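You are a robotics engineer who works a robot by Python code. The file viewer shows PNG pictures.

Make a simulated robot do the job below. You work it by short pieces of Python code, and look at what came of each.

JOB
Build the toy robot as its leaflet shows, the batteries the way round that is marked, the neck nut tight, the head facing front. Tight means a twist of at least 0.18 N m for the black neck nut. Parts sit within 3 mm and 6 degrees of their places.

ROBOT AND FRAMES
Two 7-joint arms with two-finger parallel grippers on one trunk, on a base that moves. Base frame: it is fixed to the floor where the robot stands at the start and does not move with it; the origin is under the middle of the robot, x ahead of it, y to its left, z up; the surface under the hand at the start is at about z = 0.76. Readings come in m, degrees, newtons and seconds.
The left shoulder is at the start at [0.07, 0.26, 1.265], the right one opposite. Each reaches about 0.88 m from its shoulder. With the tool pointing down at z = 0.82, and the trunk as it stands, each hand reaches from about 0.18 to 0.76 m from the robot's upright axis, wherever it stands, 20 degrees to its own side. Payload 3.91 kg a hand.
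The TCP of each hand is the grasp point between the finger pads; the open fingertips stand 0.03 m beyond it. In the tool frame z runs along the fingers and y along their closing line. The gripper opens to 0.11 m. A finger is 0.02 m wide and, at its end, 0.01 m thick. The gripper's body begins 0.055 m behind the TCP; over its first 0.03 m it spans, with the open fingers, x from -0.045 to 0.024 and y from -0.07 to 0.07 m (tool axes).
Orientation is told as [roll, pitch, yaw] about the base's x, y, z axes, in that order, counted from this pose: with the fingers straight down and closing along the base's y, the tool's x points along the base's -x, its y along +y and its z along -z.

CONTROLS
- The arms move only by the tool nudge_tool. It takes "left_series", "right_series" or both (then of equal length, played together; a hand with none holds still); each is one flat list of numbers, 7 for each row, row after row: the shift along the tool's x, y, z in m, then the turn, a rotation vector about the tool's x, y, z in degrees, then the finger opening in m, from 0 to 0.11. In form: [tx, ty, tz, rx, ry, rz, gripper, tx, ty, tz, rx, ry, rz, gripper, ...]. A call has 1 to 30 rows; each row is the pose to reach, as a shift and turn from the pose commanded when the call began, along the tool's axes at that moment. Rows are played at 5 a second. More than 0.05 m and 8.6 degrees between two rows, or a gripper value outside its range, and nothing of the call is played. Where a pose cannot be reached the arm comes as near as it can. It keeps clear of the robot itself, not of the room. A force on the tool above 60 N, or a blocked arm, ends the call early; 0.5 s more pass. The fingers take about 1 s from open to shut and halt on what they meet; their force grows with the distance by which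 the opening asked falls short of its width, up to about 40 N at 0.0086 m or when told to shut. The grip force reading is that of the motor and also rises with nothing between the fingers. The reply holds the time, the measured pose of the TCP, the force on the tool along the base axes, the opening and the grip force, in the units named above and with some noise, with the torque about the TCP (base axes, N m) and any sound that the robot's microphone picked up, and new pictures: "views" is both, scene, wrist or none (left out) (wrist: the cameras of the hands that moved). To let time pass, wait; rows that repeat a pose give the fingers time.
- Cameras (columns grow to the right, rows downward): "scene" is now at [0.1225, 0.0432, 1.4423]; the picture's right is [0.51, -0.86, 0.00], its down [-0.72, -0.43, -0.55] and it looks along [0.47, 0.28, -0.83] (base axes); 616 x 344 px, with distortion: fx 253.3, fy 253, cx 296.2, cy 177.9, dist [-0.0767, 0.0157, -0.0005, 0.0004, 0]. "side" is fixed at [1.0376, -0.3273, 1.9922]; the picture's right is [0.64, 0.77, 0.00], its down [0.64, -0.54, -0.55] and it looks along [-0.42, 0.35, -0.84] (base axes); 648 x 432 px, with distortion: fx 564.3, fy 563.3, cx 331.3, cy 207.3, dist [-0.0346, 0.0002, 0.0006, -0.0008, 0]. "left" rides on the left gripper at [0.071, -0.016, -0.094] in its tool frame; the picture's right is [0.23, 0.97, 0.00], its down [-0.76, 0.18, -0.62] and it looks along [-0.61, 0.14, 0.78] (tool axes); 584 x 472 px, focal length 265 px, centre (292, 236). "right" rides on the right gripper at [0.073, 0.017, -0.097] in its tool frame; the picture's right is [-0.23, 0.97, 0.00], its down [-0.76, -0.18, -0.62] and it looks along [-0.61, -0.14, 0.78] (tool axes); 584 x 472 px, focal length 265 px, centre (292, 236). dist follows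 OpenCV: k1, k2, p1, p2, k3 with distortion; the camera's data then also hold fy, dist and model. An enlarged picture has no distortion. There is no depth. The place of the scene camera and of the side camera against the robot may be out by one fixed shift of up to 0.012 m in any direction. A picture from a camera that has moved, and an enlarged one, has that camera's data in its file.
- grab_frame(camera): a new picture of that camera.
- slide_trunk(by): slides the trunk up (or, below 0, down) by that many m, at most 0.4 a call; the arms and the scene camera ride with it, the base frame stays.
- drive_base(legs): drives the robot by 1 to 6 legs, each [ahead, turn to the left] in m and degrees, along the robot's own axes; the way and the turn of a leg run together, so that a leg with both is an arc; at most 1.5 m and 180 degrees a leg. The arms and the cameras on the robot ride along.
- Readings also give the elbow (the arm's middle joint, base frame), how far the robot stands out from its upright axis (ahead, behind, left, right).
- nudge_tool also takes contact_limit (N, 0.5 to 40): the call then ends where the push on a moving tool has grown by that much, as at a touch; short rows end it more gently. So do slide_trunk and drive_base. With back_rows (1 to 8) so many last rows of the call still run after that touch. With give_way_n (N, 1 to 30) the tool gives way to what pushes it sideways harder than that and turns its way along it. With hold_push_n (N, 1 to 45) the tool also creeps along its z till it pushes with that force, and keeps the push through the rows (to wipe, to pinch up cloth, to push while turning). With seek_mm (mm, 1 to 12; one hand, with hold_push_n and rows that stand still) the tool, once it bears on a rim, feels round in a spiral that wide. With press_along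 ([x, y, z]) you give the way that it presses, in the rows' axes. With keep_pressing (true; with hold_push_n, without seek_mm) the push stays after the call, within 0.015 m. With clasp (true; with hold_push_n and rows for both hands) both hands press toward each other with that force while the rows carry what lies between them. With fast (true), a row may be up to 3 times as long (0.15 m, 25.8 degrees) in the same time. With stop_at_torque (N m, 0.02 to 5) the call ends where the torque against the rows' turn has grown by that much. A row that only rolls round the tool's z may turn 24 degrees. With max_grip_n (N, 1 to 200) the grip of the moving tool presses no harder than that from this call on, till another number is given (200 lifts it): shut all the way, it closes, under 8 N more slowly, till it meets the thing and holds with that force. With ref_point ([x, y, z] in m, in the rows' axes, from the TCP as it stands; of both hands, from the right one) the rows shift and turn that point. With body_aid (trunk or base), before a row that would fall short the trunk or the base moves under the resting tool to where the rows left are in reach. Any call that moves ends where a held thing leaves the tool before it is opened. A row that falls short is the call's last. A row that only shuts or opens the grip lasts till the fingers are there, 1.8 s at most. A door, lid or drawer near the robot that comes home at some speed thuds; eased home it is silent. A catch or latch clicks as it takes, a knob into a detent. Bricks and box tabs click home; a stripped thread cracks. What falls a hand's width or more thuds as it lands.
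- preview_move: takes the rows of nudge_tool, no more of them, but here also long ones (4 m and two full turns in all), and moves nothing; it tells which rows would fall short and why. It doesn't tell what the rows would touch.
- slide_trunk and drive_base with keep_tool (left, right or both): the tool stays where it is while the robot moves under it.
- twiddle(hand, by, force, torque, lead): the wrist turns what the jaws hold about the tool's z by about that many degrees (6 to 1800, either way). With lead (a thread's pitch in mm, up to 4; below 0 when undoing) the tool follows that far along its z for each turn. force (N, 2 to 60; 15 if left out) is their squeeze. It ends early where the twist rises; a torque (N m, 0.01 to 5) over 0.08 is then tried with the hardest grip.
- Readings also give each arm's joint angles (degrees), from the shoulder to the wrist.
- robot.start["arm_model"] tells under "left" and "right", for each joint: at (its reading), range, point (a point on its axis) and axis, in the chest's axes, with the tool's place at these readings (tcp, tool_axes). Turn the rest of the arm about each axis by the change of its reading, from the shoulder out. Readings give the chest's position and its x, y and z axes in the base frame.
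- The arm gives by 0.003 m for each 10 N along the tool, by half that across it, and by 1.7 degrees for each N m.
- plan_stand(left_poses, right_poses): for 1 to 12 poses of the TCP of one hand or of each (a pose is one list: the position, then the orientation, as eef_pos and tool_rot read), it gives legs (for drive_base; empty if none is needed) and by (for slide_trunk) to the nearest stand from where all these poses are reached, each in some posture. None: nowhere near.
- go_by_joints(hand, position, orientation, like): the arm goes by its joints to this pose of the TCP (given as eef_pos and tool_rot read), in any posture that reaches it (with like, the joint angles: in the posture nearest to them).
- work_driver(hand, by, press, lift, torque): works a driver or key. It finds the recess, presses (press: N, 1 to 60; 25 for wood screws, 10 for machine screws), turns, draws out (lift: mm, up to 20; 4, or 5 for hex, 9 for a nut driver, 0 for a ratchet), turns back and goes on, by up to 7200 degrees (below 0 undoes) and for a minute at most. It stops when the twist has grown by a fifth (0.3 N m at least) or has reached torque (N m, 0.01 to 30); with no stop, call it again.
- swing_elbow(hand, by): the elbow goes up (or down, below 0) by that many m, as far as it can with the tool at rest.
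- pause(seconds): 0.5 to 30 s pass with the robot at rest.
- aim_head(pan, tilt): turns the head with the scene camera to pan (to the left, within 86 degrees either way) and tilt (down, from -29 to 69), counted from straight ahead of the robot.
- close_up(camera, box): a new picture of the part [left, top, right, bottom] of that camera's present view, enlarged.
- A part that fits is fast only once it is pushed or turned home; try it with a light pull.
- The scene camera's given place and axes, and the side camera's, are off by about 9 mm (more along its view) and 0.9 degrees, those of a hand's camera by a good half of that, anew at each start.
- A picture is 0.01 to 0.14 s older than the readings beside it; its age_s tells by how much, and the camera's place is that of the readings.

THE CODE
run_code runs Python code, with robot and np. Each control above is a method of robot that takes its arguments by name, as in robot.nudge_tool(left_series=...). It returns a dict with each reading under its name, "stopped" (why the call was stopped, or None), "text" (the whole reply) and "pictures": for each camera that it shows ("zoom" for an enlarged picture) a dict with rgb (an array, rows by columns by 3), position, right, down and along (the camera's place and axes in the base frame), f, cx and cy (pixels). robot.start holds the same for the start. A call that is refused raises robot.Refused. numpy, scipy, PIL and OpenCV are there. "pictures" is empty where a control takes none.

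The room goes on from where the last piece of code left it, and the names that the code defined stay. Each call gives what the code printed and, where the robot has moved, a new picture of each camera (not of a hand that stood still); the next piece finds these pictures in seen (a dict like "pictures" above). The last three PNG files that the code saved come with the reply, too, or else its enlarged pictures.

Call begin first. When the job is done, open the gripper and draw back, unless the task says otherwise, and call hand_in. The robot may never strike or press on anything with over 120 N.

Request:
begin()

```text
The code runs in /workdir/runs/start0.
time_s: 0.0
left_eef_pos: [0.3938, 0.4659, 1.0195]
left_tool_rot: [0.0, 0.0, 0.0]
left_ft_force: [-0.3, 0.6, 0.9]
left_moment: [0.02, -0.03, 0.03]
left_grip_width: 0.1099
left_gripper_force: 0.1
left_joint angles: [-36.1, 128.1, 8.7, 122.4, -46.6, 9.2, 141.5]
left_elbow: [0.2347, 0.5557, 1.4375]
right_eef_pos: [0.316, 0.0219, 1.1246]
right_tool_rot: [-0.1, 0.0, 0.0]
right_ft_force: [0.4, 0.1, 0.0]
right_moment: [0.01, 0.01, 0.0]
right_grip_width: 0.1101
right_gripper_force: 0.1
right_joint angles: [119.5, -4.6, -91.3, 123.8, -69.6, 22.0, -137.9]
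right_elbow: [0.3954, -0.1974, 1.4445]
trunk travel left (down, up): [-0.775, 0.165]
robot x, y, heading: [-0.0006, 0.0016, 0.0]
stands out: [0.48, 0.284, 0.639, 0.323]
chest position: [-0.0004, 0.0006, 1.2647]
chest axes: [[1.0, 0.0, -0.0001], [0.0, 1.0, -0.0002], [0.0001, 0.0002, 1.0]]
head pan, tilt: [30.7, 56.6]
at 0 s; pictures: scene, right, left, side
```

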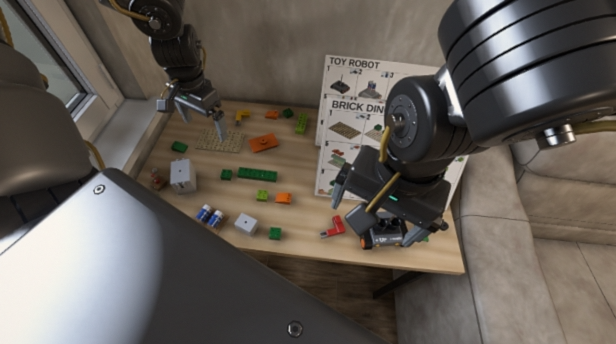

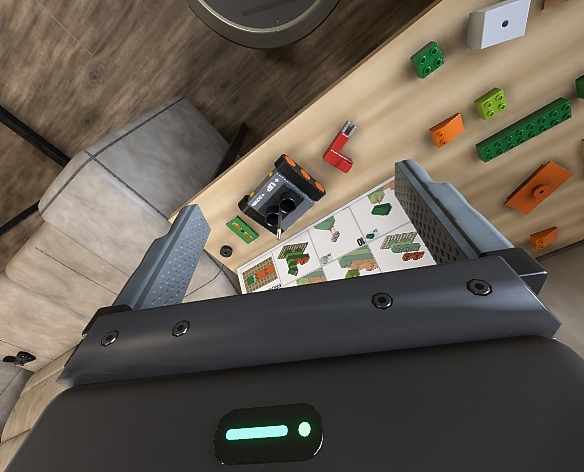

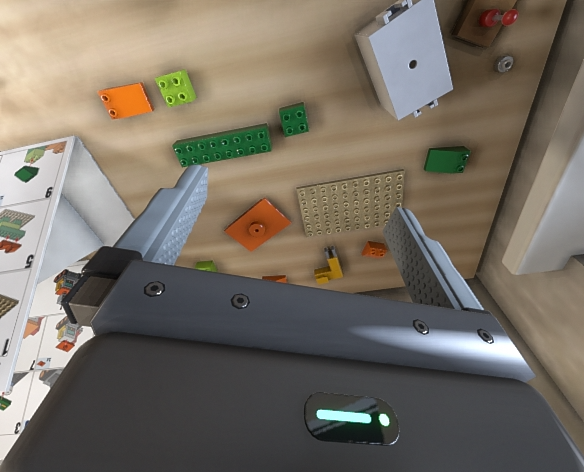

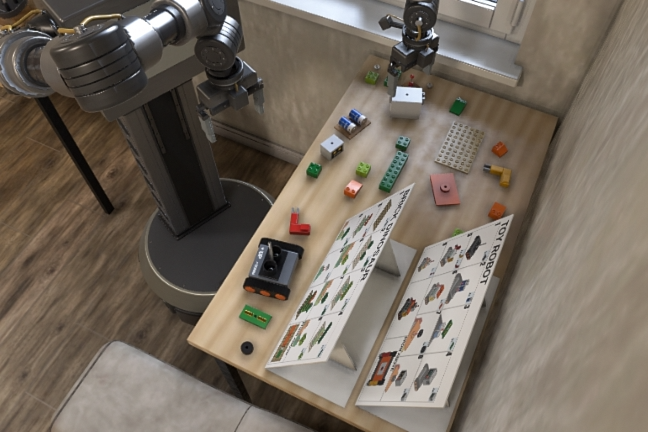

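```python
import numpy as np, cv2, json
from PIL import Image
s=robot.start
print(s.keys())
for k,v in s['pictures'].items():
    print(k,{a:(b if a!='rgb' else b.shape) for a,b in v.items()})
print(s['arm_model'])
r=robot.close_up(camera='side',box=[340,200,530,420])
print(r['pictures'].keys(), {a:(b if a!='rgb' else b.shape) for a,b in r['pictures']['zoom'].items()})
Image.fromarray(r['pictures']['zoom']['rgb']).save('a.png')
r=robot.close_up(camera='side',box=[220,190,340,370])
Image.fromarray(r['pictures']['zoom']['rgb']).save('b.png')
r=robot.close_up(camera='side',box=[290,50,530,230])
Image.fromarray(r['pictures']['zoom']['rgb']).save('c.png')
```

```text
dict_keys(['stopped', 'text', 'time_s', 'left_eef_pos', 'left_tool_rot', 'left_ft_force', 'left_moment', 'left_grip_width', 'left_gripper_force', 'left_joint angles', 'left_elbow', 'right_eef_pos', 'right_tool_rot', 'right_ft_force', 'right_moment', 'right_grip_width', 'right_gripper_force', 'right_joint angles', 'right_elbow', 'trunk travel left (down, up)', 'robot x, y, heading', 'stands out', 'chest position', 'chest axes', 'head pan, tilt', 'pictures', 'arm_model'])
scene {'position': array([0.1225, 0.0432, 1.4423]), 'right': array([ 5.102e-01, -8.601e-01,  1.000e-04]), 'down': array([-0.7178, -0.4259, -0.5508]), 'along': array([ 0.4738,  0.2809, -0.8346]), 'f': 253.3, 'cx': 296.2, 'cy': 177.9, 'fy': 253.0, 'dist': array([-0.0767,  0.0157, -0.0005,  0.0004,  0.    ]), 'model': 'radial', 'age_s': 0.026, 'rgb': (344, 616, 3)}
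right {'position': array([0.2413, 0.0395, 1.222 ]), 'right': array([ 2.292e-01,  9.734e-01, -8.000e-04]), 'down': array([ 0.7615, -0.1788,  0.623 ]), 'along': array([ 0.6063, -0.1433, -0.7822]), 'f': 265.2, 'cx': 292.0, 'cy': 236.0, 'age_s': 0.02, 'rgb': (472, 584, 3)}
left {'position': array([0.3224, 0.4494, 1.1141]), 'right': array([-2.278e-01,  9.737e-01,  6.000e-04]), 'down': array([0.7625, 0.178 , 0.622 ]), 'along': array([ 0.6056,  0.1422, -0.783 ]), 'f': 265.2, 'cx': 292.0, 'cy': 236.0, 'age_s': 0.02, 'rgb': (472, 584, 3)}
side {'position': array([ 1.0376, -0.3273,  1.9922]), 'right': array([0.6398, 0.7685, 0.    ]), 'down': array([ 0.6443, -0.5364, -0.5451]), 'along': array([-0.4189,  0.3488, -0.8384]), 'f': 564.3, 'cx': 331.3, 'cy': 207.3, 'fy': 563.3, 'dist': array([-0.0346,  0.0002,  0.0006, -0.0008,  0.    ]), 'model': 'radial', 'age_s': 0.086, 'rgb': (432, 648, 3)}
{'left': {'at': [-36.13, 128.07, 8.71, 122.44, -46.64, 9.16, 141.52], 'range': [[-66.0, 170.0], [-23.0, 147.0], [-147.0, 147.0], [2.0, 144.0], [-84.0, 84.0], [-115.0, 115.0], [-172.0, 172.0]], 'point': [[0.0698, 0.1875, 0.0001], [0.0698, 0.2598, 0.0001], [0.1111, 0.3492, 0.0567], [0.2343, 0.5548, 0.1736], [0.3832, 0.4576, 0.0212], [0.3928, 0.4653, -0.0553], [0.3928, 0.4654, -0.1103]], 'axis': [[0.0, -1.0, -0.0002], [0.8078, 0.0001, -0.5895], [-0.3635, -0.7872, -0.4982], [-0.3365, 0.6096, -0.7177], [-0.7727, -0.6144, -0.1595], [-0.6223, 0.7827, 0.0001], [-0.0003, -0.0004, 1.0]], 'slides': [False, False, False, False, False, False, False], 'tcp': [0.3929, 0.4654, -0.2453], 'tool_axes': [[-1.0, -0.0002, -0.0003], [-0.0002, 1.0, 0.0004], [0.0003, 0.0004, -1.0]]}, 'right': {'at': [119.54, -4.59, -91.3, 123.84, -69.63, 22.03, -137.86], 'range': [[-66.0, 170.0], [-23.0, 147.0], [-147.0, 147.0], [2.0, 144.0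], [-84.0, 84.0], [-115.0, 115.0], [-172.0, 172.0]], 'point': [[0.0698, -0.1881, 0.0], [0.0698, -0.2605, 0.0], [0.1683, -0.2514, 0.0558], [0.3962, -0.1993, 0.1842], [0.2942, 0.0017, 0.121], [0.3158, 0.0212, 0.0491], [0.3158, 0.0212, -0.0059]], 'axis': [[0.0, -1.0, -0.0002], [0.4931, 0.0002, -0.87], [0.8672, 0.0799, 0.4915], [-0.4945, 0.0224, 0.8689], [0.6878, 0.6213, 0.3755], [-0.6703, 0.7421, 0.0], [0.0003, 0.0003, -1.0]], 'slides': [False, False, False, False, False, False, False], 'tcp': [0.3158, 0.0213, -0.1409], 'tool_axes': [[-1.0, 0.0008, -0.0003], [0.0008, 1.0, 0.0003], [0.0003, 0.0003, -1.0]]}}
dict_keys(['zoom']) {'position': array([ 1.0376, -0.3273,  1.9922]), 'right': array([0.6398, 0.7685, 0.    ]), 'down': array([ 0.6443, -0.5364, -0.5451]), 'along': array([-0.4189,  0.3488, -0.8384]), 'f': 1106.7, 'cx': 118.5, 'cy': 14.5, 'age_s': 0.086, 'rgb': (436, 648, 3)}
at 0 s; pictures: a.png, b.png, c.png
```

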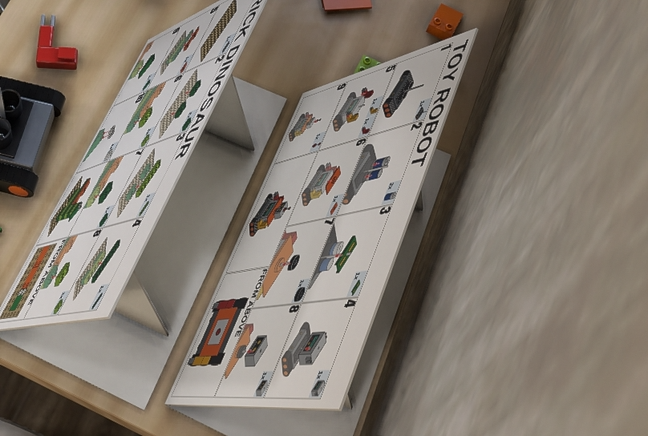

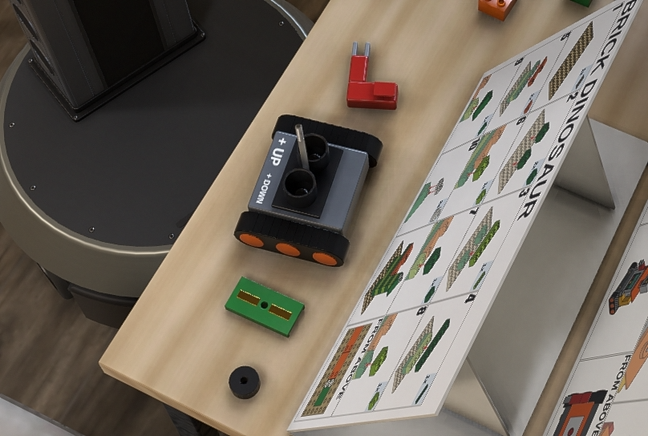

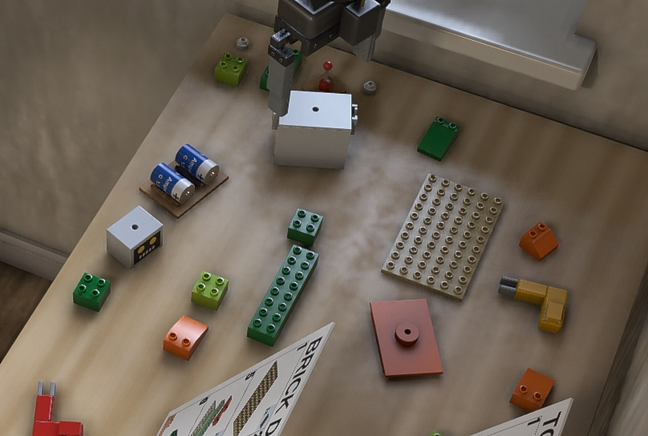

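```python
def cam_proj(c,P):
    P=np.atleast_2d(np.array(P,float))-np.array(c['position'])
    x=P@np.array(c['right']);y=P@np.array(c['down']);z=P@np.array(c['along'])
    x=x/z;y=y/z
    if 'dist' in c and c['dist'] is not None:
        k1,k2,p1,p2,k3=c['dist'];r2=x*x+y*y
        d=1+k1*r2+k2*r2**2+k3*r2**3
        x,y=x*d+2*p1*x*y+p2*(r2+2*x*x), y*d+p1*(r2+2*y*y)+2*p2*x*y
    return np.c_[c['f']*x+c['cx'],c.get('fy',c['f'])*y+c['cy']]
def cam_ray(c,uv):
    u,v=uv
    x=(u-c['cx'])/c['f'];y=(v-c['cy'])/c.get('fy',c['f'])
    if 'dist' in c and c['dist'] is not None:
        K=np.eye(3)
        p=cv2.undistortPoints(np.array([[[x,y]]],float),K,np.array(c['dist'],float))
        x,y=p[0,0]
    d=x*np.array(c['right'])+y*np.array(c['down'])+np.array(c['along'])
    return np.array(c['position'],float),d/np.linalg.norm(d)
def at_z(c,uv,z):
    o,d=cam_ray(c,uv);return o+d*(z-o[2])/d[2]
def tri(*obs):
    A=np.zeros((3,3));b=np.zeros(3)
    for c,uv in obs:
        o,d=cam_ray(c,uv);M=np.eye(3)-np.outer(d,d);A+=M;b+=M@o
    p=np.linalg.solve(A,b)
    res=[np.linalg.norm(np.cross(p-cam_ray(c,uv)[0],cam_ray(c,uv)[1])) for c,uv in obs]
    return p,np.round(res,4)
def zoom(cam,box,name=None):
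    r=robot.close_up(camera=cam,box=[int(b) for b in box])
    z=r['pictures']['zoom']
    if name: Image.fromarray(z['rgb']).save(name)
    return z
np.set_printoptions(precision=4,suppress=True)
S0=s['pictures']
z1=zoom('side',[420,210,528,282]);
z2=zoom('side',[390,270,498,342]);
z3=zoom('side',[355,335,463,410]);
for z,n in zip((z1,z2,z3),'abc'):
    im=Image.fromarray(z['rgb']).rotate(108,expand=True,resample=Image.BICUBIC)
    im=im.resize((im.width*3//2,im.height*3//2),Image.LANCZOS)
    im.save(n+'.png')
```

```text
at 0 s; pictures: a.png, b.png, c.png
```

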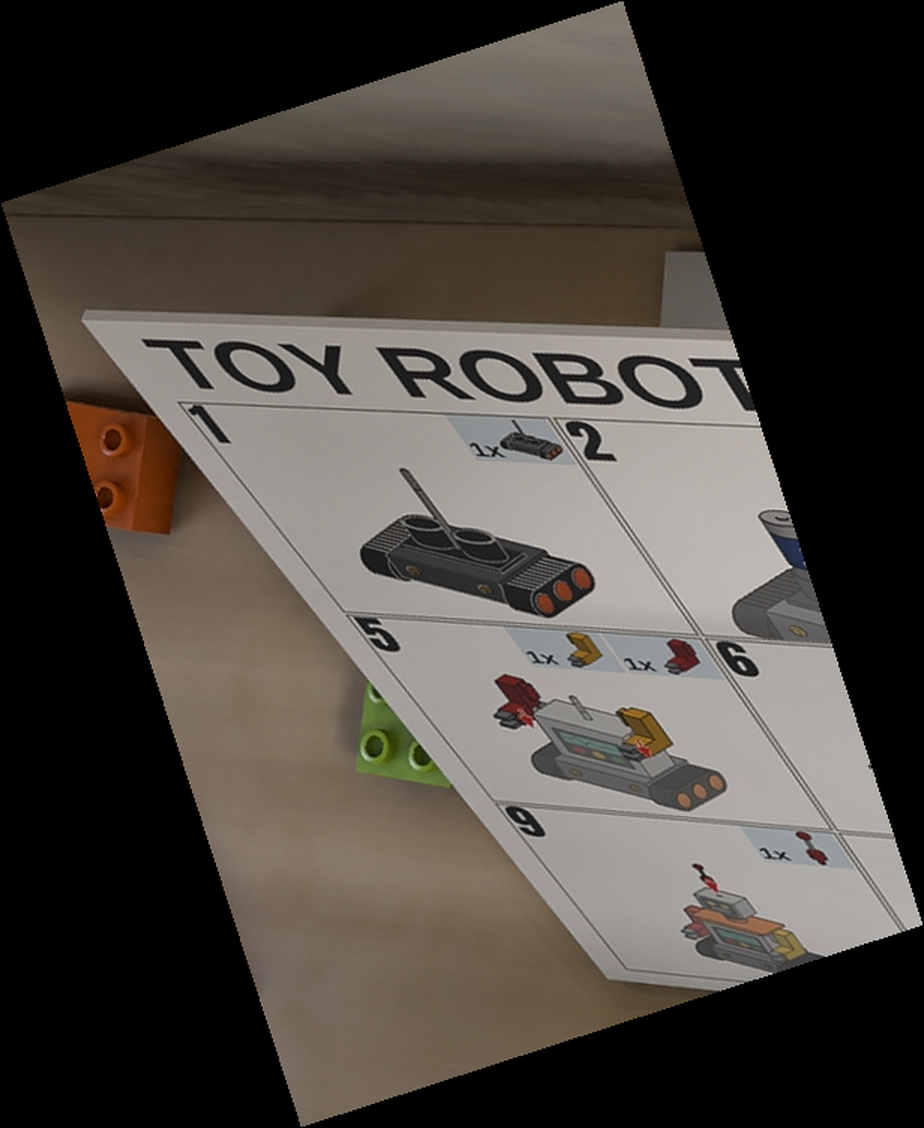

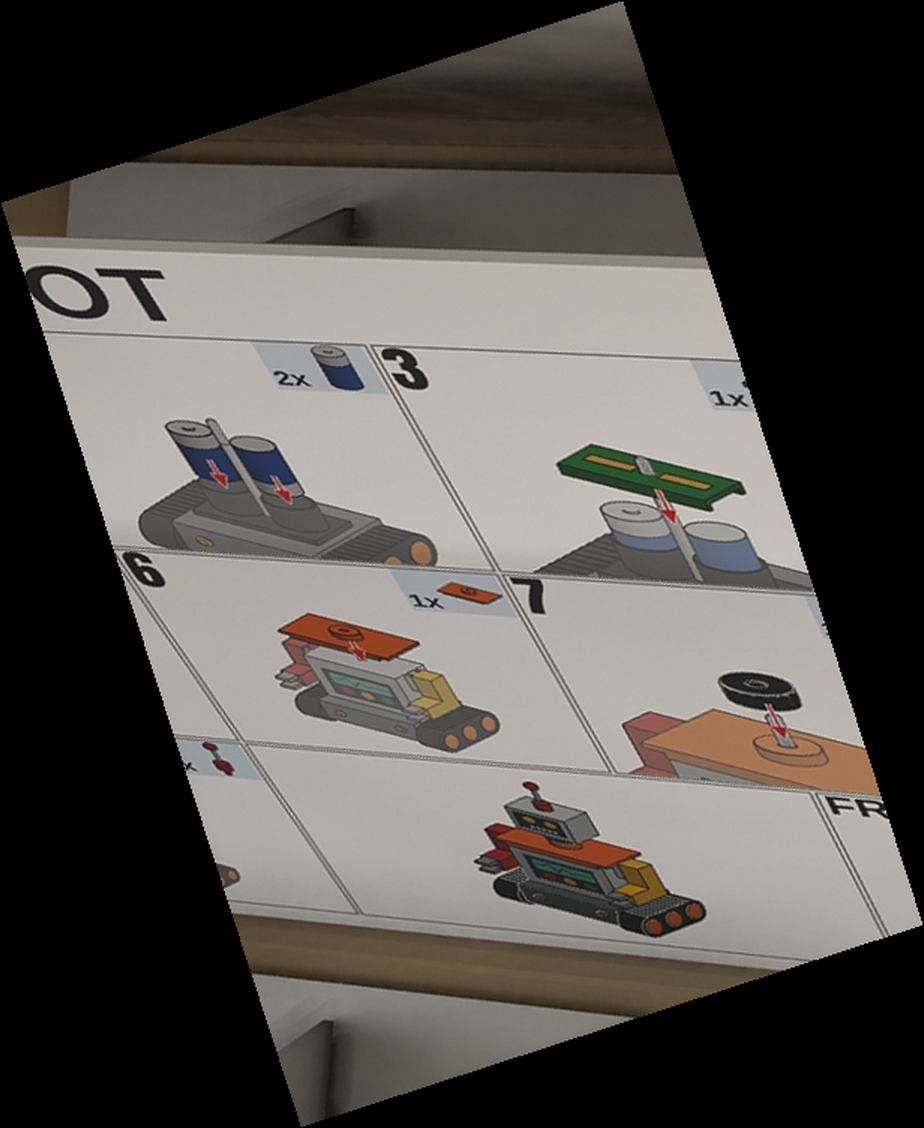

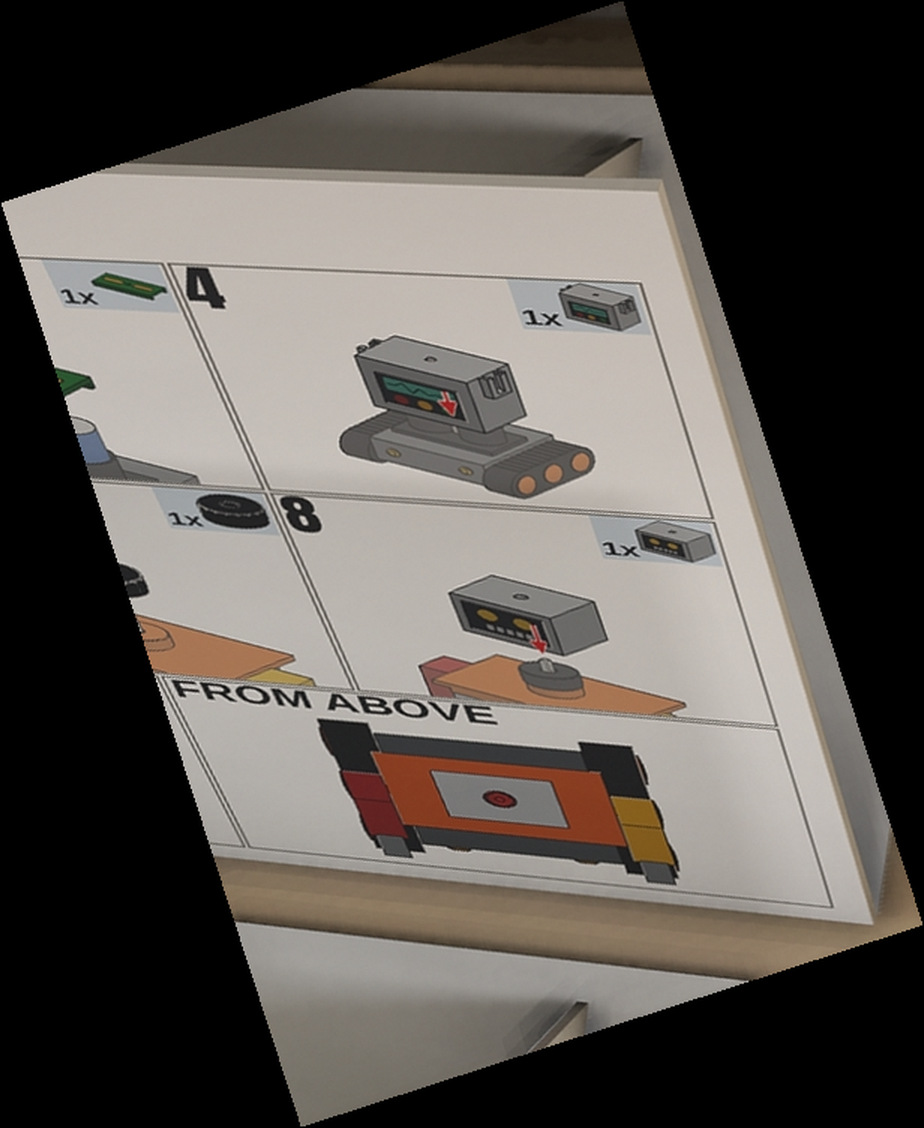

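```python
side=S0['side']
# leaflet corners in a.png-like first zoom: recompute from zoom of whole
zz=zoom('side',[340,200,530,420])
cor={'TL':(477,29),'TR':(344,409),'BR':(167,403),'BL':(302,94)}
rays={k:cam_ray(zz,v)[1] for k,v in cor.items()}
BL=at_z(zz,cor['BL'],0.763);BR=at_z(zz,cor['BR'],0.763)
print(BL,BR,np.linalg.norm(BR-BL))
ex=(BR-BL)/np.linalg.norm(BR-BL)
o=np.array(zz['position'])
def top(k,B):
    d=rays[k];t=((B-o)@ex)/(d@ex);return o+t*d
TL=top('TL',BL);TR=top('TR',BR);print(TL,TR)
# mosaic using direction homography
src=np.float32([[0,0],[2000,0],[2000,1500],[0,1500]])
def mosaic(W=2000,H=1500):
    pts=np.float32([cam_proj({**side,'dist':None},o+rays[k])[0] for k in ('TL','TR','BR','BL')])
    Hm=cv2.getPerspectiveTransform(np.float32([[0,0],[W,0],[W,H],[0,H]]),pts)
    xx,yy=np.meshgrid(np.arange(W),np.arange(H))
    p=cv2.perspectiveTransform(np.float32(np.dstack([xx,yy])).reshape(-1,1,2),Hm).reshape(-1,2)
    d=((p[:,0]-side['cx'])/side['f'])[:,None]*side['right']+((p[:,1]-side['cy'])/side['fy'])[:,None]*side['down']+side['along']
    out=np.zeros((H,W,3),np.uint8);best=np.full((H,W),-1e9)
    for b in [[420,205,528,277],[395,250,503,322],[380,295,488,367],[352,342,460,414],[385,225,493,297],[355,300,463,372]]:
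        z=zoom('side',b)
        uv=cam_proj(z,o+d).reshape(H,W,2).astype(np.float32)
        h,w=z['rgb'].shape[:2]
        sc=np.minimum(np.minimum(uv[...,0],w-uv[...,0]),np.minimum(uv[...,1],h-uv[...,1]))
        im=cv2.remap(z['rgb'],uv[...,0],uv[...,1],cv2.INTER_CUBIC)
        m=sc>best;out[m]=im[m];best[m]=sc[m]
    return out
M=mosaic()
Image.fromarray(M[100:1050,:1020]).save('a.png');Image.fromarray(M[100:1050,980:]).save('b.png');Image.fromarray(M[1000:]).save('c.png')
```

```text
[0.6643 0.2858 0.763 ] [ 0.841  -0.0955  0.763 ] 0.420265091468378
[0.8044 0.3507 1.0217] [ 0.9819 -0.0302  1.0156]
at 0 s; pictures: a.png, b.png, c.png
```

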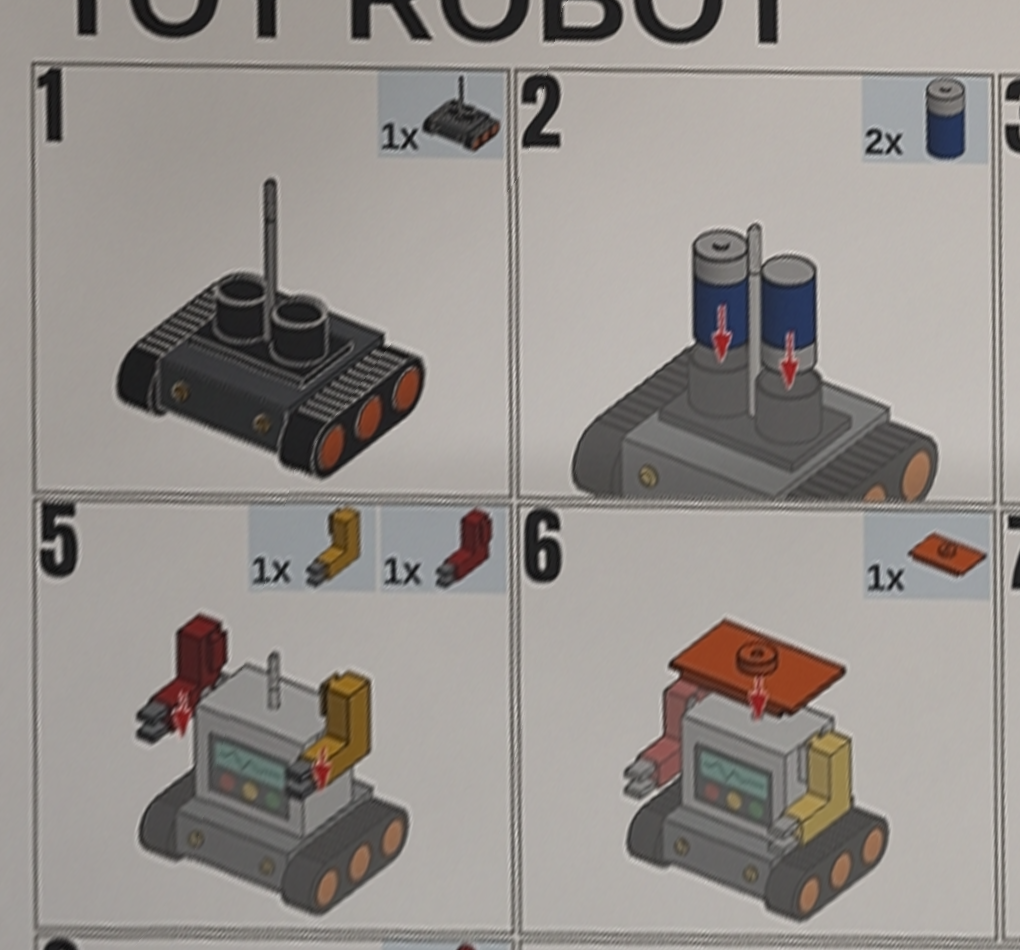

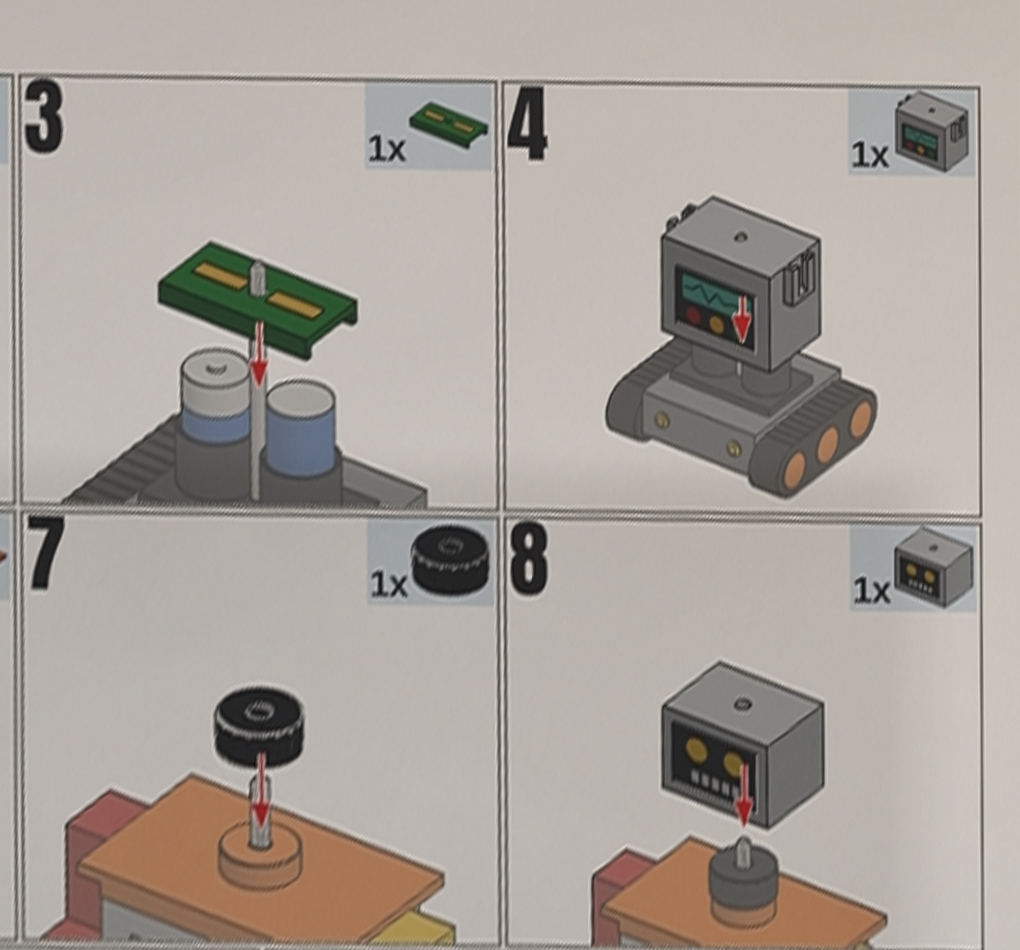

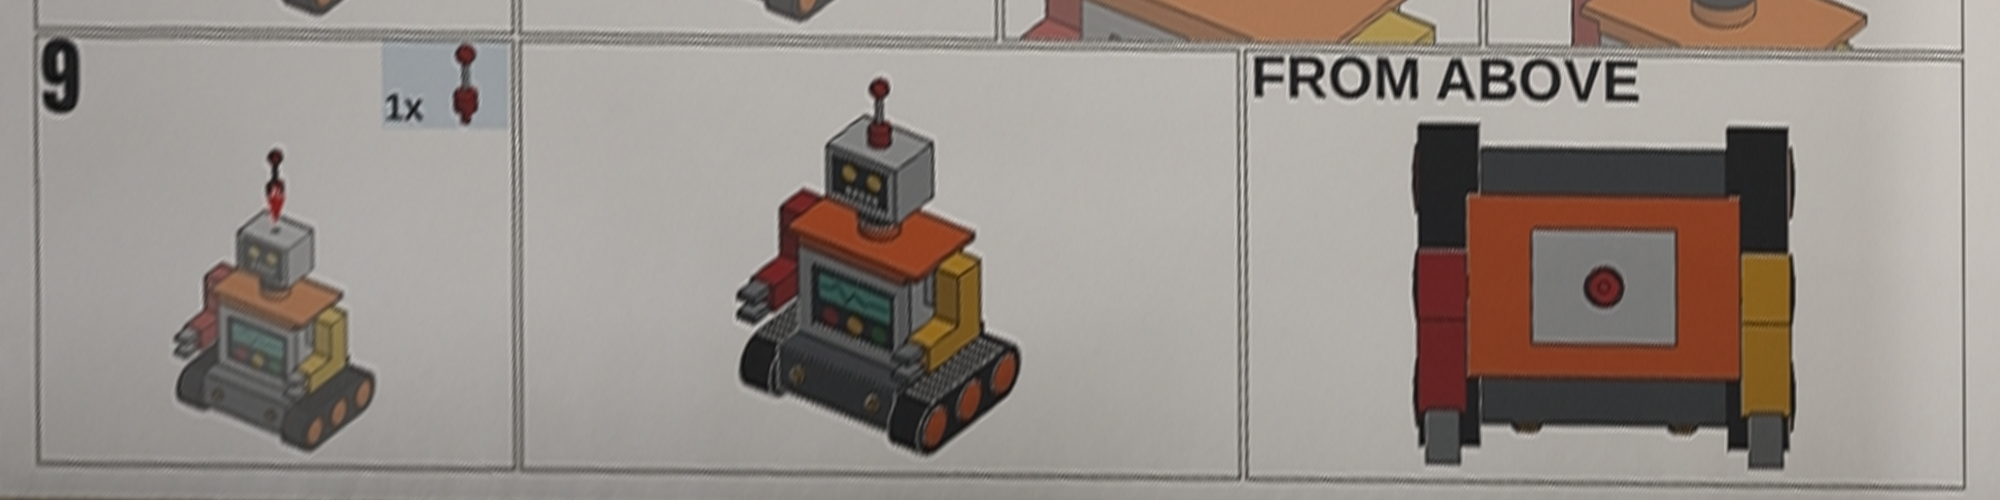

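```python
zr=zoom('right',[205,110,385,270],'a.png')
zl=zoom('left',[340,0,540,130],'b.png')
zs=zoom('scene',[135,140,305,250],'c.png')
for n,uv,z in [('nut',(246,348),.772),('bridge',(255,317),.768),('base',(274,268),.79),('red',(299,222),.77),('head',(331,143),.79),('bat',(352,122),.775),('torso',(406,95),.82),('plate',(444,189),.765),('yellow',(500,175),.77),('ant',(412,84),.775),('corner',(188,340),.76),('corner2',(370,54),.76),('c3',(558,117),.76)]:
    print(n,at_z(side,uv,z))
```

```text
nut [ 0.5939 -0.2045  0.772 ]
bridge [ 0.5453 -0.1457  0.768 ]
base [ 0.4823 -0.042   0.79  ]
red [0.4087 0.0896 0.77  ]
head [0.2742 0.3073 0.79  ]
bat [0.2435 0.4109 0.775 ]
torso [0.294  0.5694 0.82  ]
plate [0.5712 0.4504 0.765 ]
yellow [0.6378 0.5971 0.77  ]
ant [0.244  0.6496 0.775 ]
corner [ 0.4903 -0.2938  0.76  ]
corner2 [0.0534 0.6523 0.76  ]
c3 [0.6041 0.8989 0.76  ]
at 0 s; pictures: a.png, b.png, c.png
```

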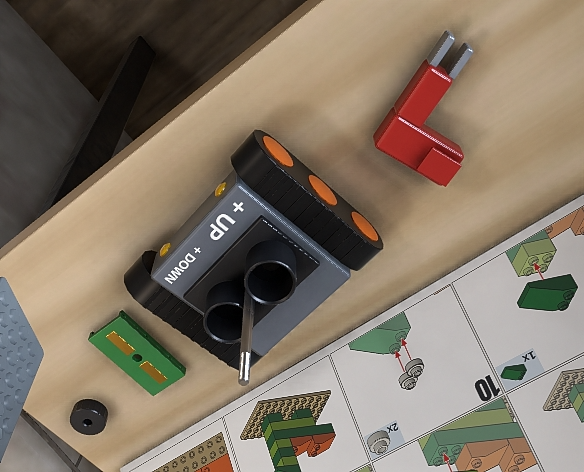

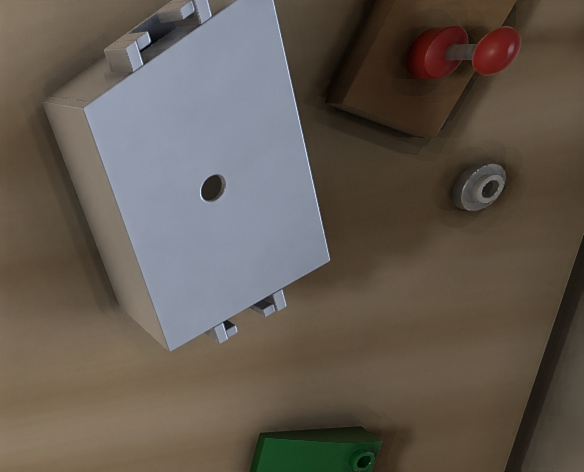

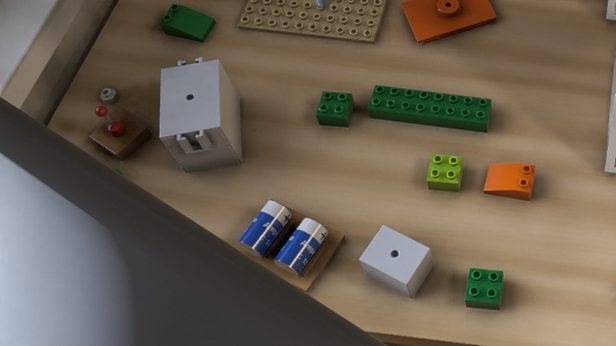

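```python
import time
from scipy.spatial.transform import Rotation as Ro, Slerp
R0=np.diag([-1.,1,-1])
def Rrpy(rpy): return Ro.from_euler('xyz',rpy,degrees=True).as_matrix()@R0
def rpyR(R): return Ro.from_matrix(R@R0).as_euler('xyz',degrees=True)
def rot(axis,deg):
    a=np.array(axis,float);return Ro.from_rotvec(a/np.linalg.norm(a)*np.radians(deg)).as_matrix()
def Rz(d): return rot([0,0,1],d)
for i in range(4):
    r=robot.grab_frame(camera='right')
    print(r.keys() if i==0 else '')
    c=r['pictures']['right'];print(c['position'],c['right'],c['along'])
for i in range(3):
    r=robot.pause(seconds=0.5)
    print(r['text'] if i==0 else '',r['right_eef_pos'],r['right_tool_rot'],r['left_eef_pos'],r['left_tool_rot'],r['right_ft_force'])
```

```text
dict_keys(['stopped', 'text', 'taken', 'pictures'])
[0.2413 0.0395 1.222 ] [ 0.2292  0.9734 -0.0008] [ 0.6063 -0.1433 -0.7822]

[0.2413 0.0395 1.222 ] [ 0.2292  0.9734 -0.0008] [ 0.6063 -0.1433 -0.7822]

[0.2413 0.0395 1.222 ] [ 0.2292  0.9734 -0.0008] [ 0.6063 -0.1433 -0.7822]

[0.2413 0.0395 1.222 ] [ 0.2292  0.9734 -0.0008] [ 0.6063 -0.1433 -0.7822]
time_s: 0.5
left_eef_pos: [0.3938, 0.466, 1.0195]
left_tool_rot: [0.0, 0.0, 0.0]
left_ft_force: [0.0, -0.1, -1.1]
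left_mean force: [-0.04, -0.01, 0.34]
left_moment: [-0.04, -0.03, 0.0]
left_grip_width: 0.1099
left_gripper_force: 0.0
left_joint angles: [-36.1, 128.1, 8.7, 122.4, -46.6, 9.2, 141.5]
left_elbow: [0.2347, 0.5557, 1.4375]
right_eef_pos: [0.316, 0.0219, 1.1246]
right_tool_rot: [-0.1, 0.0, 0.0]
right_ft_force: [0.3, 0.4, 0.8]
right_mean force: [0.22, -0.02, 0.06]
right_moment: [0.02, 0.02, -0.03]
right_grip_width: 0.1101
right_gripper_force: 0.1
right_joint angles: [119.5, -4.6, -91.3, 123.8, -69.6, 22.0, -137.9]
right_elbow: [0.3954, -0.1974, 1.4445]
trunk travel left (down, up): [-0.775, 0.165]
robot x, y, heading: [-0.0006, 0.0016, 0.0]
stands out: [0.48, 0.284, 0.639, 0.323]
chest position: [-0.0004, 0.0006, 1.2647]
chest axes: [[1.0, 0.0, -0.0001], [0.0, 1.0, -0.0002], [0.0001, 0.0002, 1.0]]
head pan, tilt: [30.7, 56.6] [0.316, 0.0219, 1.1246] [-0.1, 0.0, 0.0] [0.3938, 0.466, 1.0195] [0.0, 0.0, 0.0] [0.3, 0.4, 0.8]
 [0.316, 0.0219, 1.1246] [-0.1, 0.0, 0.0] [0.3938, 0.4659, 1.0195] [0.0, 0.0, 0.0] [0.5, 0.2, 0.4]
 [0.316, 0.0219, 1.1246] [-0.1, 0.0, 0.0] [0.3938, 0.4659, 1.0195] [0.0, 0.0, 0.0] [-0.1, -0.1, -0.2]
at 2 s; pictures: scene, side
```

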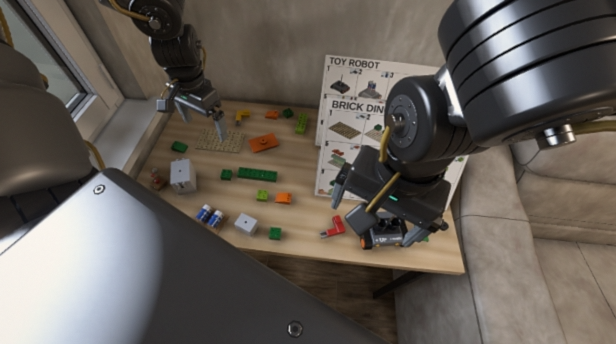

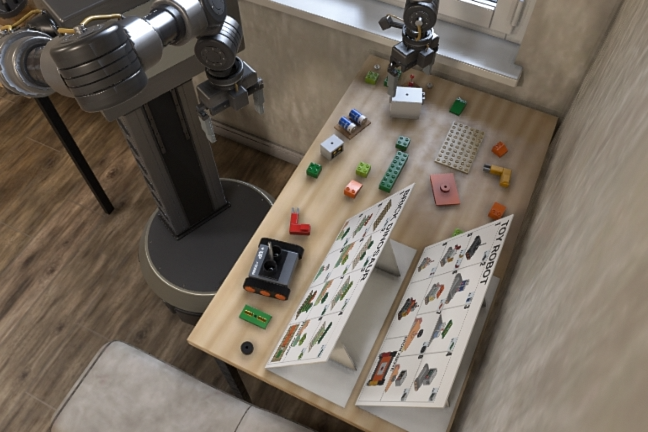

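```python
ST={};G={'left':0.11,'right':0.11}
def upd(r):
    ST.update({k:v for k,v in r.items() if k not in('pictures',)})
    return r
upd(r)
def pose(h): return np.array(ST[h+'_eef_pos'],float),Rrpy(ST[h+'_tool_rot'])
def brief(h,r=None):
    r=r or ST
    extra=[l for l in r['text'].split('\n') if not any(l.startswith(k) for k in ('time_s','left_','right_','trunk','robot x','stands','chest','head'))]
    print(h,r[h+'_eef_pos'],r[h+'_tool_rot'],'F',r.get(h+'_mean force',r[h+'_ft_force']),'M',r[h+'_moment'],'w',r[h+'_grip_width'],'gf',r[h+'_gripper_force'],'j',r[h+'_joint angles'],'stop',r['stopped'],extra)
def path(h,wps,step=0.04,ang=7.5,start=None):
    """wps: list of (p,R,g or None) -> rows relative to present pose"""
    p0,Rs=start or pose(h);rows=[];pa,Ra=p0,Rs;g0=G[h]
    for w in wps:
        p=pa if w[0] is None else np.array(w[0],float);R=Ra if w[1] is None else w[1]
        g=w[2] if len(w)>2 and w[2] is not None else g0
        rv=Ro.from_matrix(Ra.T@R).as_rotvec()
        n=max(1,int(np.ceil(np.linalg.norm(p-pa)/step-1e-6)),int(np.ceil(np.degrees(np.linalg.norm(rv))/ang-1e-6)))
        for i in range(1,n+1):
            pi=pa+(p-pa)*i/n;Ri=Ra@Ro.from_rotvec(rv*i/n).as_matrix()
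            rows.append((pi,Ri,g))
        pa,Ra,g0=p,R,g
    return rows
def flat(h,rows,start=None):
    p0,Rs=start or pose(h);o=[]
    for p,R,g in rows:
        o+=list(Rs.T@(p-p0))+list(np.degrees(Ro.from_matrix(Rs.T@R).as_rotvec()))+[g]
    return [float(x) for x in o]
def play(h,rows,quiet=False,**kw):
    while rows:
        part,rows=rows[:30],rows[30:]
        r=upd(robot.nudge_tool(**{h+'_series':flat(h,part)},**kw));G[h]=part[-1][2]
        if r['stopped']: break
    if not quiet or r['stopped']: brief(h,r)
    return r
def move(h,p=None,R=None,g=None,step=0.04,ang=7.5,hold=0,**kw):
    rows=path(h,[(p,R,g)],step,ang);rows+=[rows[-1]]*hold
    return play(h,rows,**kw)
def prev(h,wps):
    rows=path(h,wps,step=10,ang=60)
    r=robot.preview_move(**{h+'_series':flat(h,rows)});print(r['text']);return r
# arm model
AM=s['arm_model']
def chest():
    return np.array(ST['chest position']),np.array(ST['chest axes']).T
def fk(h,q,ch=None):
    m=AM[h];R=np.eye(3);t=np.zeros(3);pts=[]
    for i in range(7):
        a=np.array(m['axis'][i]);p=np.array(m['point'][i])
        pts.append(R@p+t)
        Ri=rot(a,q[i]-m['at'][i]);t=R@(p-Ri@p)+t;R=R@Ri
    cp,cR=ch or chest()
    P=cR@(R@np.array(m['tcp'])+t)+cp
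    return P,cR@R@np.array(m['tool_axes']).T,[cR@x+cp for x in pts]
print(fk('right',ST['right_joint angles']))
zz=zoom('side',[255,170,425,410],'a.png')
def leaf(cor):
    BL=at_z(side,cor['BL'],0.763);BR=at_z(side,cor['BR'],0.763);ex=(BR-BL)/np.linalg.norm(BR-BL);o=np.array(side['position'])
    T=[]
    for k,B in(('TL',BL),('TR',BR)):
        d=cam_ray(side,cor[k])[1];T.append(o+d*((B-o)@ex)/(d@ex))
    return BL,BR,T[0],T[1]
L=leaf({'BL':(348,221),'BR':(265,367),'TL':(414,183),'TR':(326,360)})
U=np.array([0.908,0.419,0]);V=np.array([-0.419,0.908,0]);Z=np.array([0,0,1.])
for p in L: print(p,p@U,p@V)
```

```text
(array([0.3154, 0.0222, 1.1236]), array([[-1.    ,  0.0004, -0.0004],
       [ 0.0004,  1.    ,  0.0011],
       [ 0.0004,  0.0011, -1.    ]]), [array([ 0.0694, -0.1875,  1.2647]), array([ 0.0694, -0.2599,  1.2647]), array([ 0.1679, -0.2508,  1.3205]), array([ 0.3959, -0.1986,  1.4487]), array([0.294 , 0.0025, 1.3856]), array([0.3155, 0.022 , 1.3136]), array([0.3155, 0.022 , 1.2586])])
[0.4829 0.1901 0.763 ] 0.5181790911776597 -0.029723695564334823
[ 0.6526 -0.1963  0.763 ] 0.5103363269008214 -0.4516997847032549
[0.6178 0.2494 1.0228] 0.6654751184539587 -0.032461310444836994
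[ 0.7923 -0.135   1.0238] 0.6628542149523604 -0.4545344520571098
at 2 s; pictures: a.png
```

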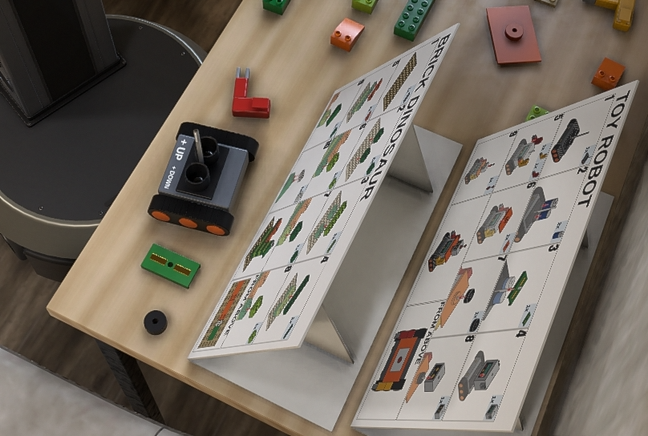

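```python
TH=24.8
def T(u,v,z): return u*U+v*V+z*Z
def uv(p): p=np.array(p);return np.array([p@U,p@V,p[2]])
def RT(yaw=0,pitch=0,roll=0):
    # yaw relative to the table normal; pitch about tool's closing line (positive: fingers swing toward camera side), roll about the other
    return Rz(TH+yaw)@rot([0,1,0],pitch)@rot([1,0,0],roll)@R0
for y in (-135,-90,-45,0,45,90):
    print(y);prev('right',[(T(.42,-.24,1.02),RT(y))])
```

```text
-135
every row is in reach
-90
every row is in reach
-45
every row is in reach
0
right hand would fall short: row 1 (row 1: joint 3, 7 at its end (1 is at the shoulder); short by 0.044 m and 5.0 degrees; another posture of the arm reaches the last pose; with body_aid the robot looks for a place from which the rows are in reach)
45
right hand would fall short: row 1, 2 (row 1: joint 7 at its end (1 is at the shoulder); short by 0.02 m and 7.0 degrees; another posture of the arm reaches the last pose; with body_aid the robot looks for a place from which the rows are in reach)
90
right hand would fall short: row 1, 2 (row 1: joint 7 at its end (1 is at the shoulder); short by 0.047 m and 25.0 degrees; another posture of the arm reaches the last pose; with body_aid the robot looks for a place from which the rows are in reach)
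at 2 s; pictures: scene, side
```

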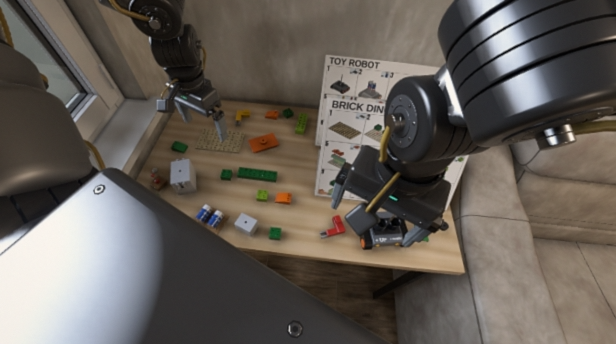

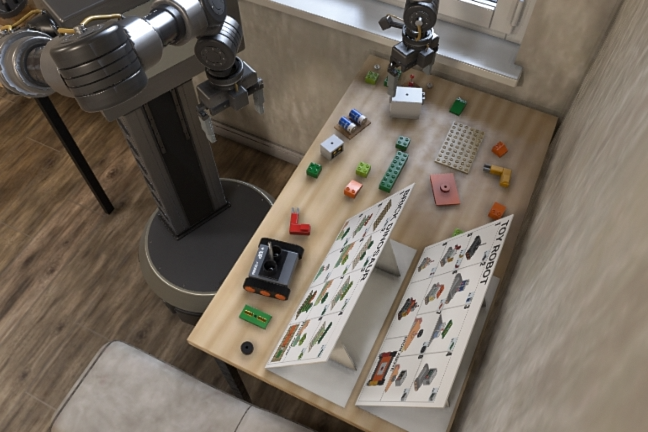

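```python
CAL={'left':[],'right':[]}
def snap(h):
    c=robot.grab_frame(camera=h)['pictures'][h];c=dict(c);c['tcp']=pose(h);c['hand']=h;return c
def settle(t=0.5): return upd(robot.pause(seconds=t))
CAL['right'].append(snap('right'))
for (u,v,z,y,pt,ro) in [(.40,-.22,1.02,-40,0,0),(.42,-.28,0.97,-60,10,0),(.42,-.32,0.97,-90,0,0),(.38,-.32,0.97,-120,0,0),(.36,-.27,1.0,-150,0,0)]:
    r=move('right',T(u,v,z),RT(y,pt,ro),step=.03,ang=6);settle()
    CAL['right'].append(snap('right'))
def sheet(cs,name,cols=3):
    ims=[c['rgb'] if isinstance(c,dict) else c for c in cs]
    h=max(i.shape[0] for i in ims);w=max(i.shape[1] for i in ims)
    rows=(len(ims)+cols-1)//cols;o=np.zeros((rows*h,min(cols,len(ims))*w,3),np.uint8)
    for k,i in enumerate(ims): o[(k//cols)*h:(k//cols)*h+i.shape[0],(k%cols)*w:(k%cols)*w+i.shape[1]]=i
    Image.fromarray(o).save(name)
sheet(CAL['right'],'a.png')
```

```text
right [0.4561, -0.0328, 1.0188] [-0.1, 0.0, -15.4] F [0.4, -0.4, -0.4] M [0.02, 0.0, -0.02] w 0.1101 gf 0.0 j [106.1, 4.0, -108.3, 105.7, -69.3, 10.9, -153.5] stop None ["right joints allow a turn about the tool's z of: [320.0, -20.0]"]
right [0.4952, -0.0772, 0.9706] [0.1, 10.3, -35.2] F [-0.6, -1.0, 0.1] M [0.0, -0.02, 0.02] w 0.1101 gf 0.0 j [98.0, 12.5, -110.4, 94.4, -65.8, 15.4, -152.2] stop None ["right joints allow a turn about the tool's z of: [330.0, -20.0]"]
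right [0.5181, -0.1134, 0.9699] [0.1, -0.1, -64.9] F [0.1, 0.8, 0.2] M [0.0, 0.03, -0.02] w 0.1101 gf 0.1 j [98.2, 14.4, -109.8, 97.0, -71.5, 5.7, -123.0] stop None ["right joints allow a turn about the tool's z of: [290.0, -50.0]"]
right [0.4784, -0.1328, 0.9707] [-0.2, -0.2, -95.5] F [-0.3, -1.1, 0.5] M [0.01, 0.05, -0.01] w 0.1101 gf 0.1 j [98.9, 18.4, -109.8, 108.1, -71.4, 3.0, -85.8] stop None ["right joints allow a turn about the tool's z of: [260.0, -90.0]"]
right [0.4376, -0.0939, 1.0006] [0.2, 0.2, -125.2] F [-0.6, -0.2, 0.2] M [-0.03, 0.01, -0.02] w 0.1101 gf 0.0 j [104.5, 12.9, -109.4, 115.9, -69.5, 5.6, -43.2] stop None ["right joints allow a turn about the tool's z of: [210.0, -130.0]"]
at 12 s; pictures: scene, right, side, a.png
```

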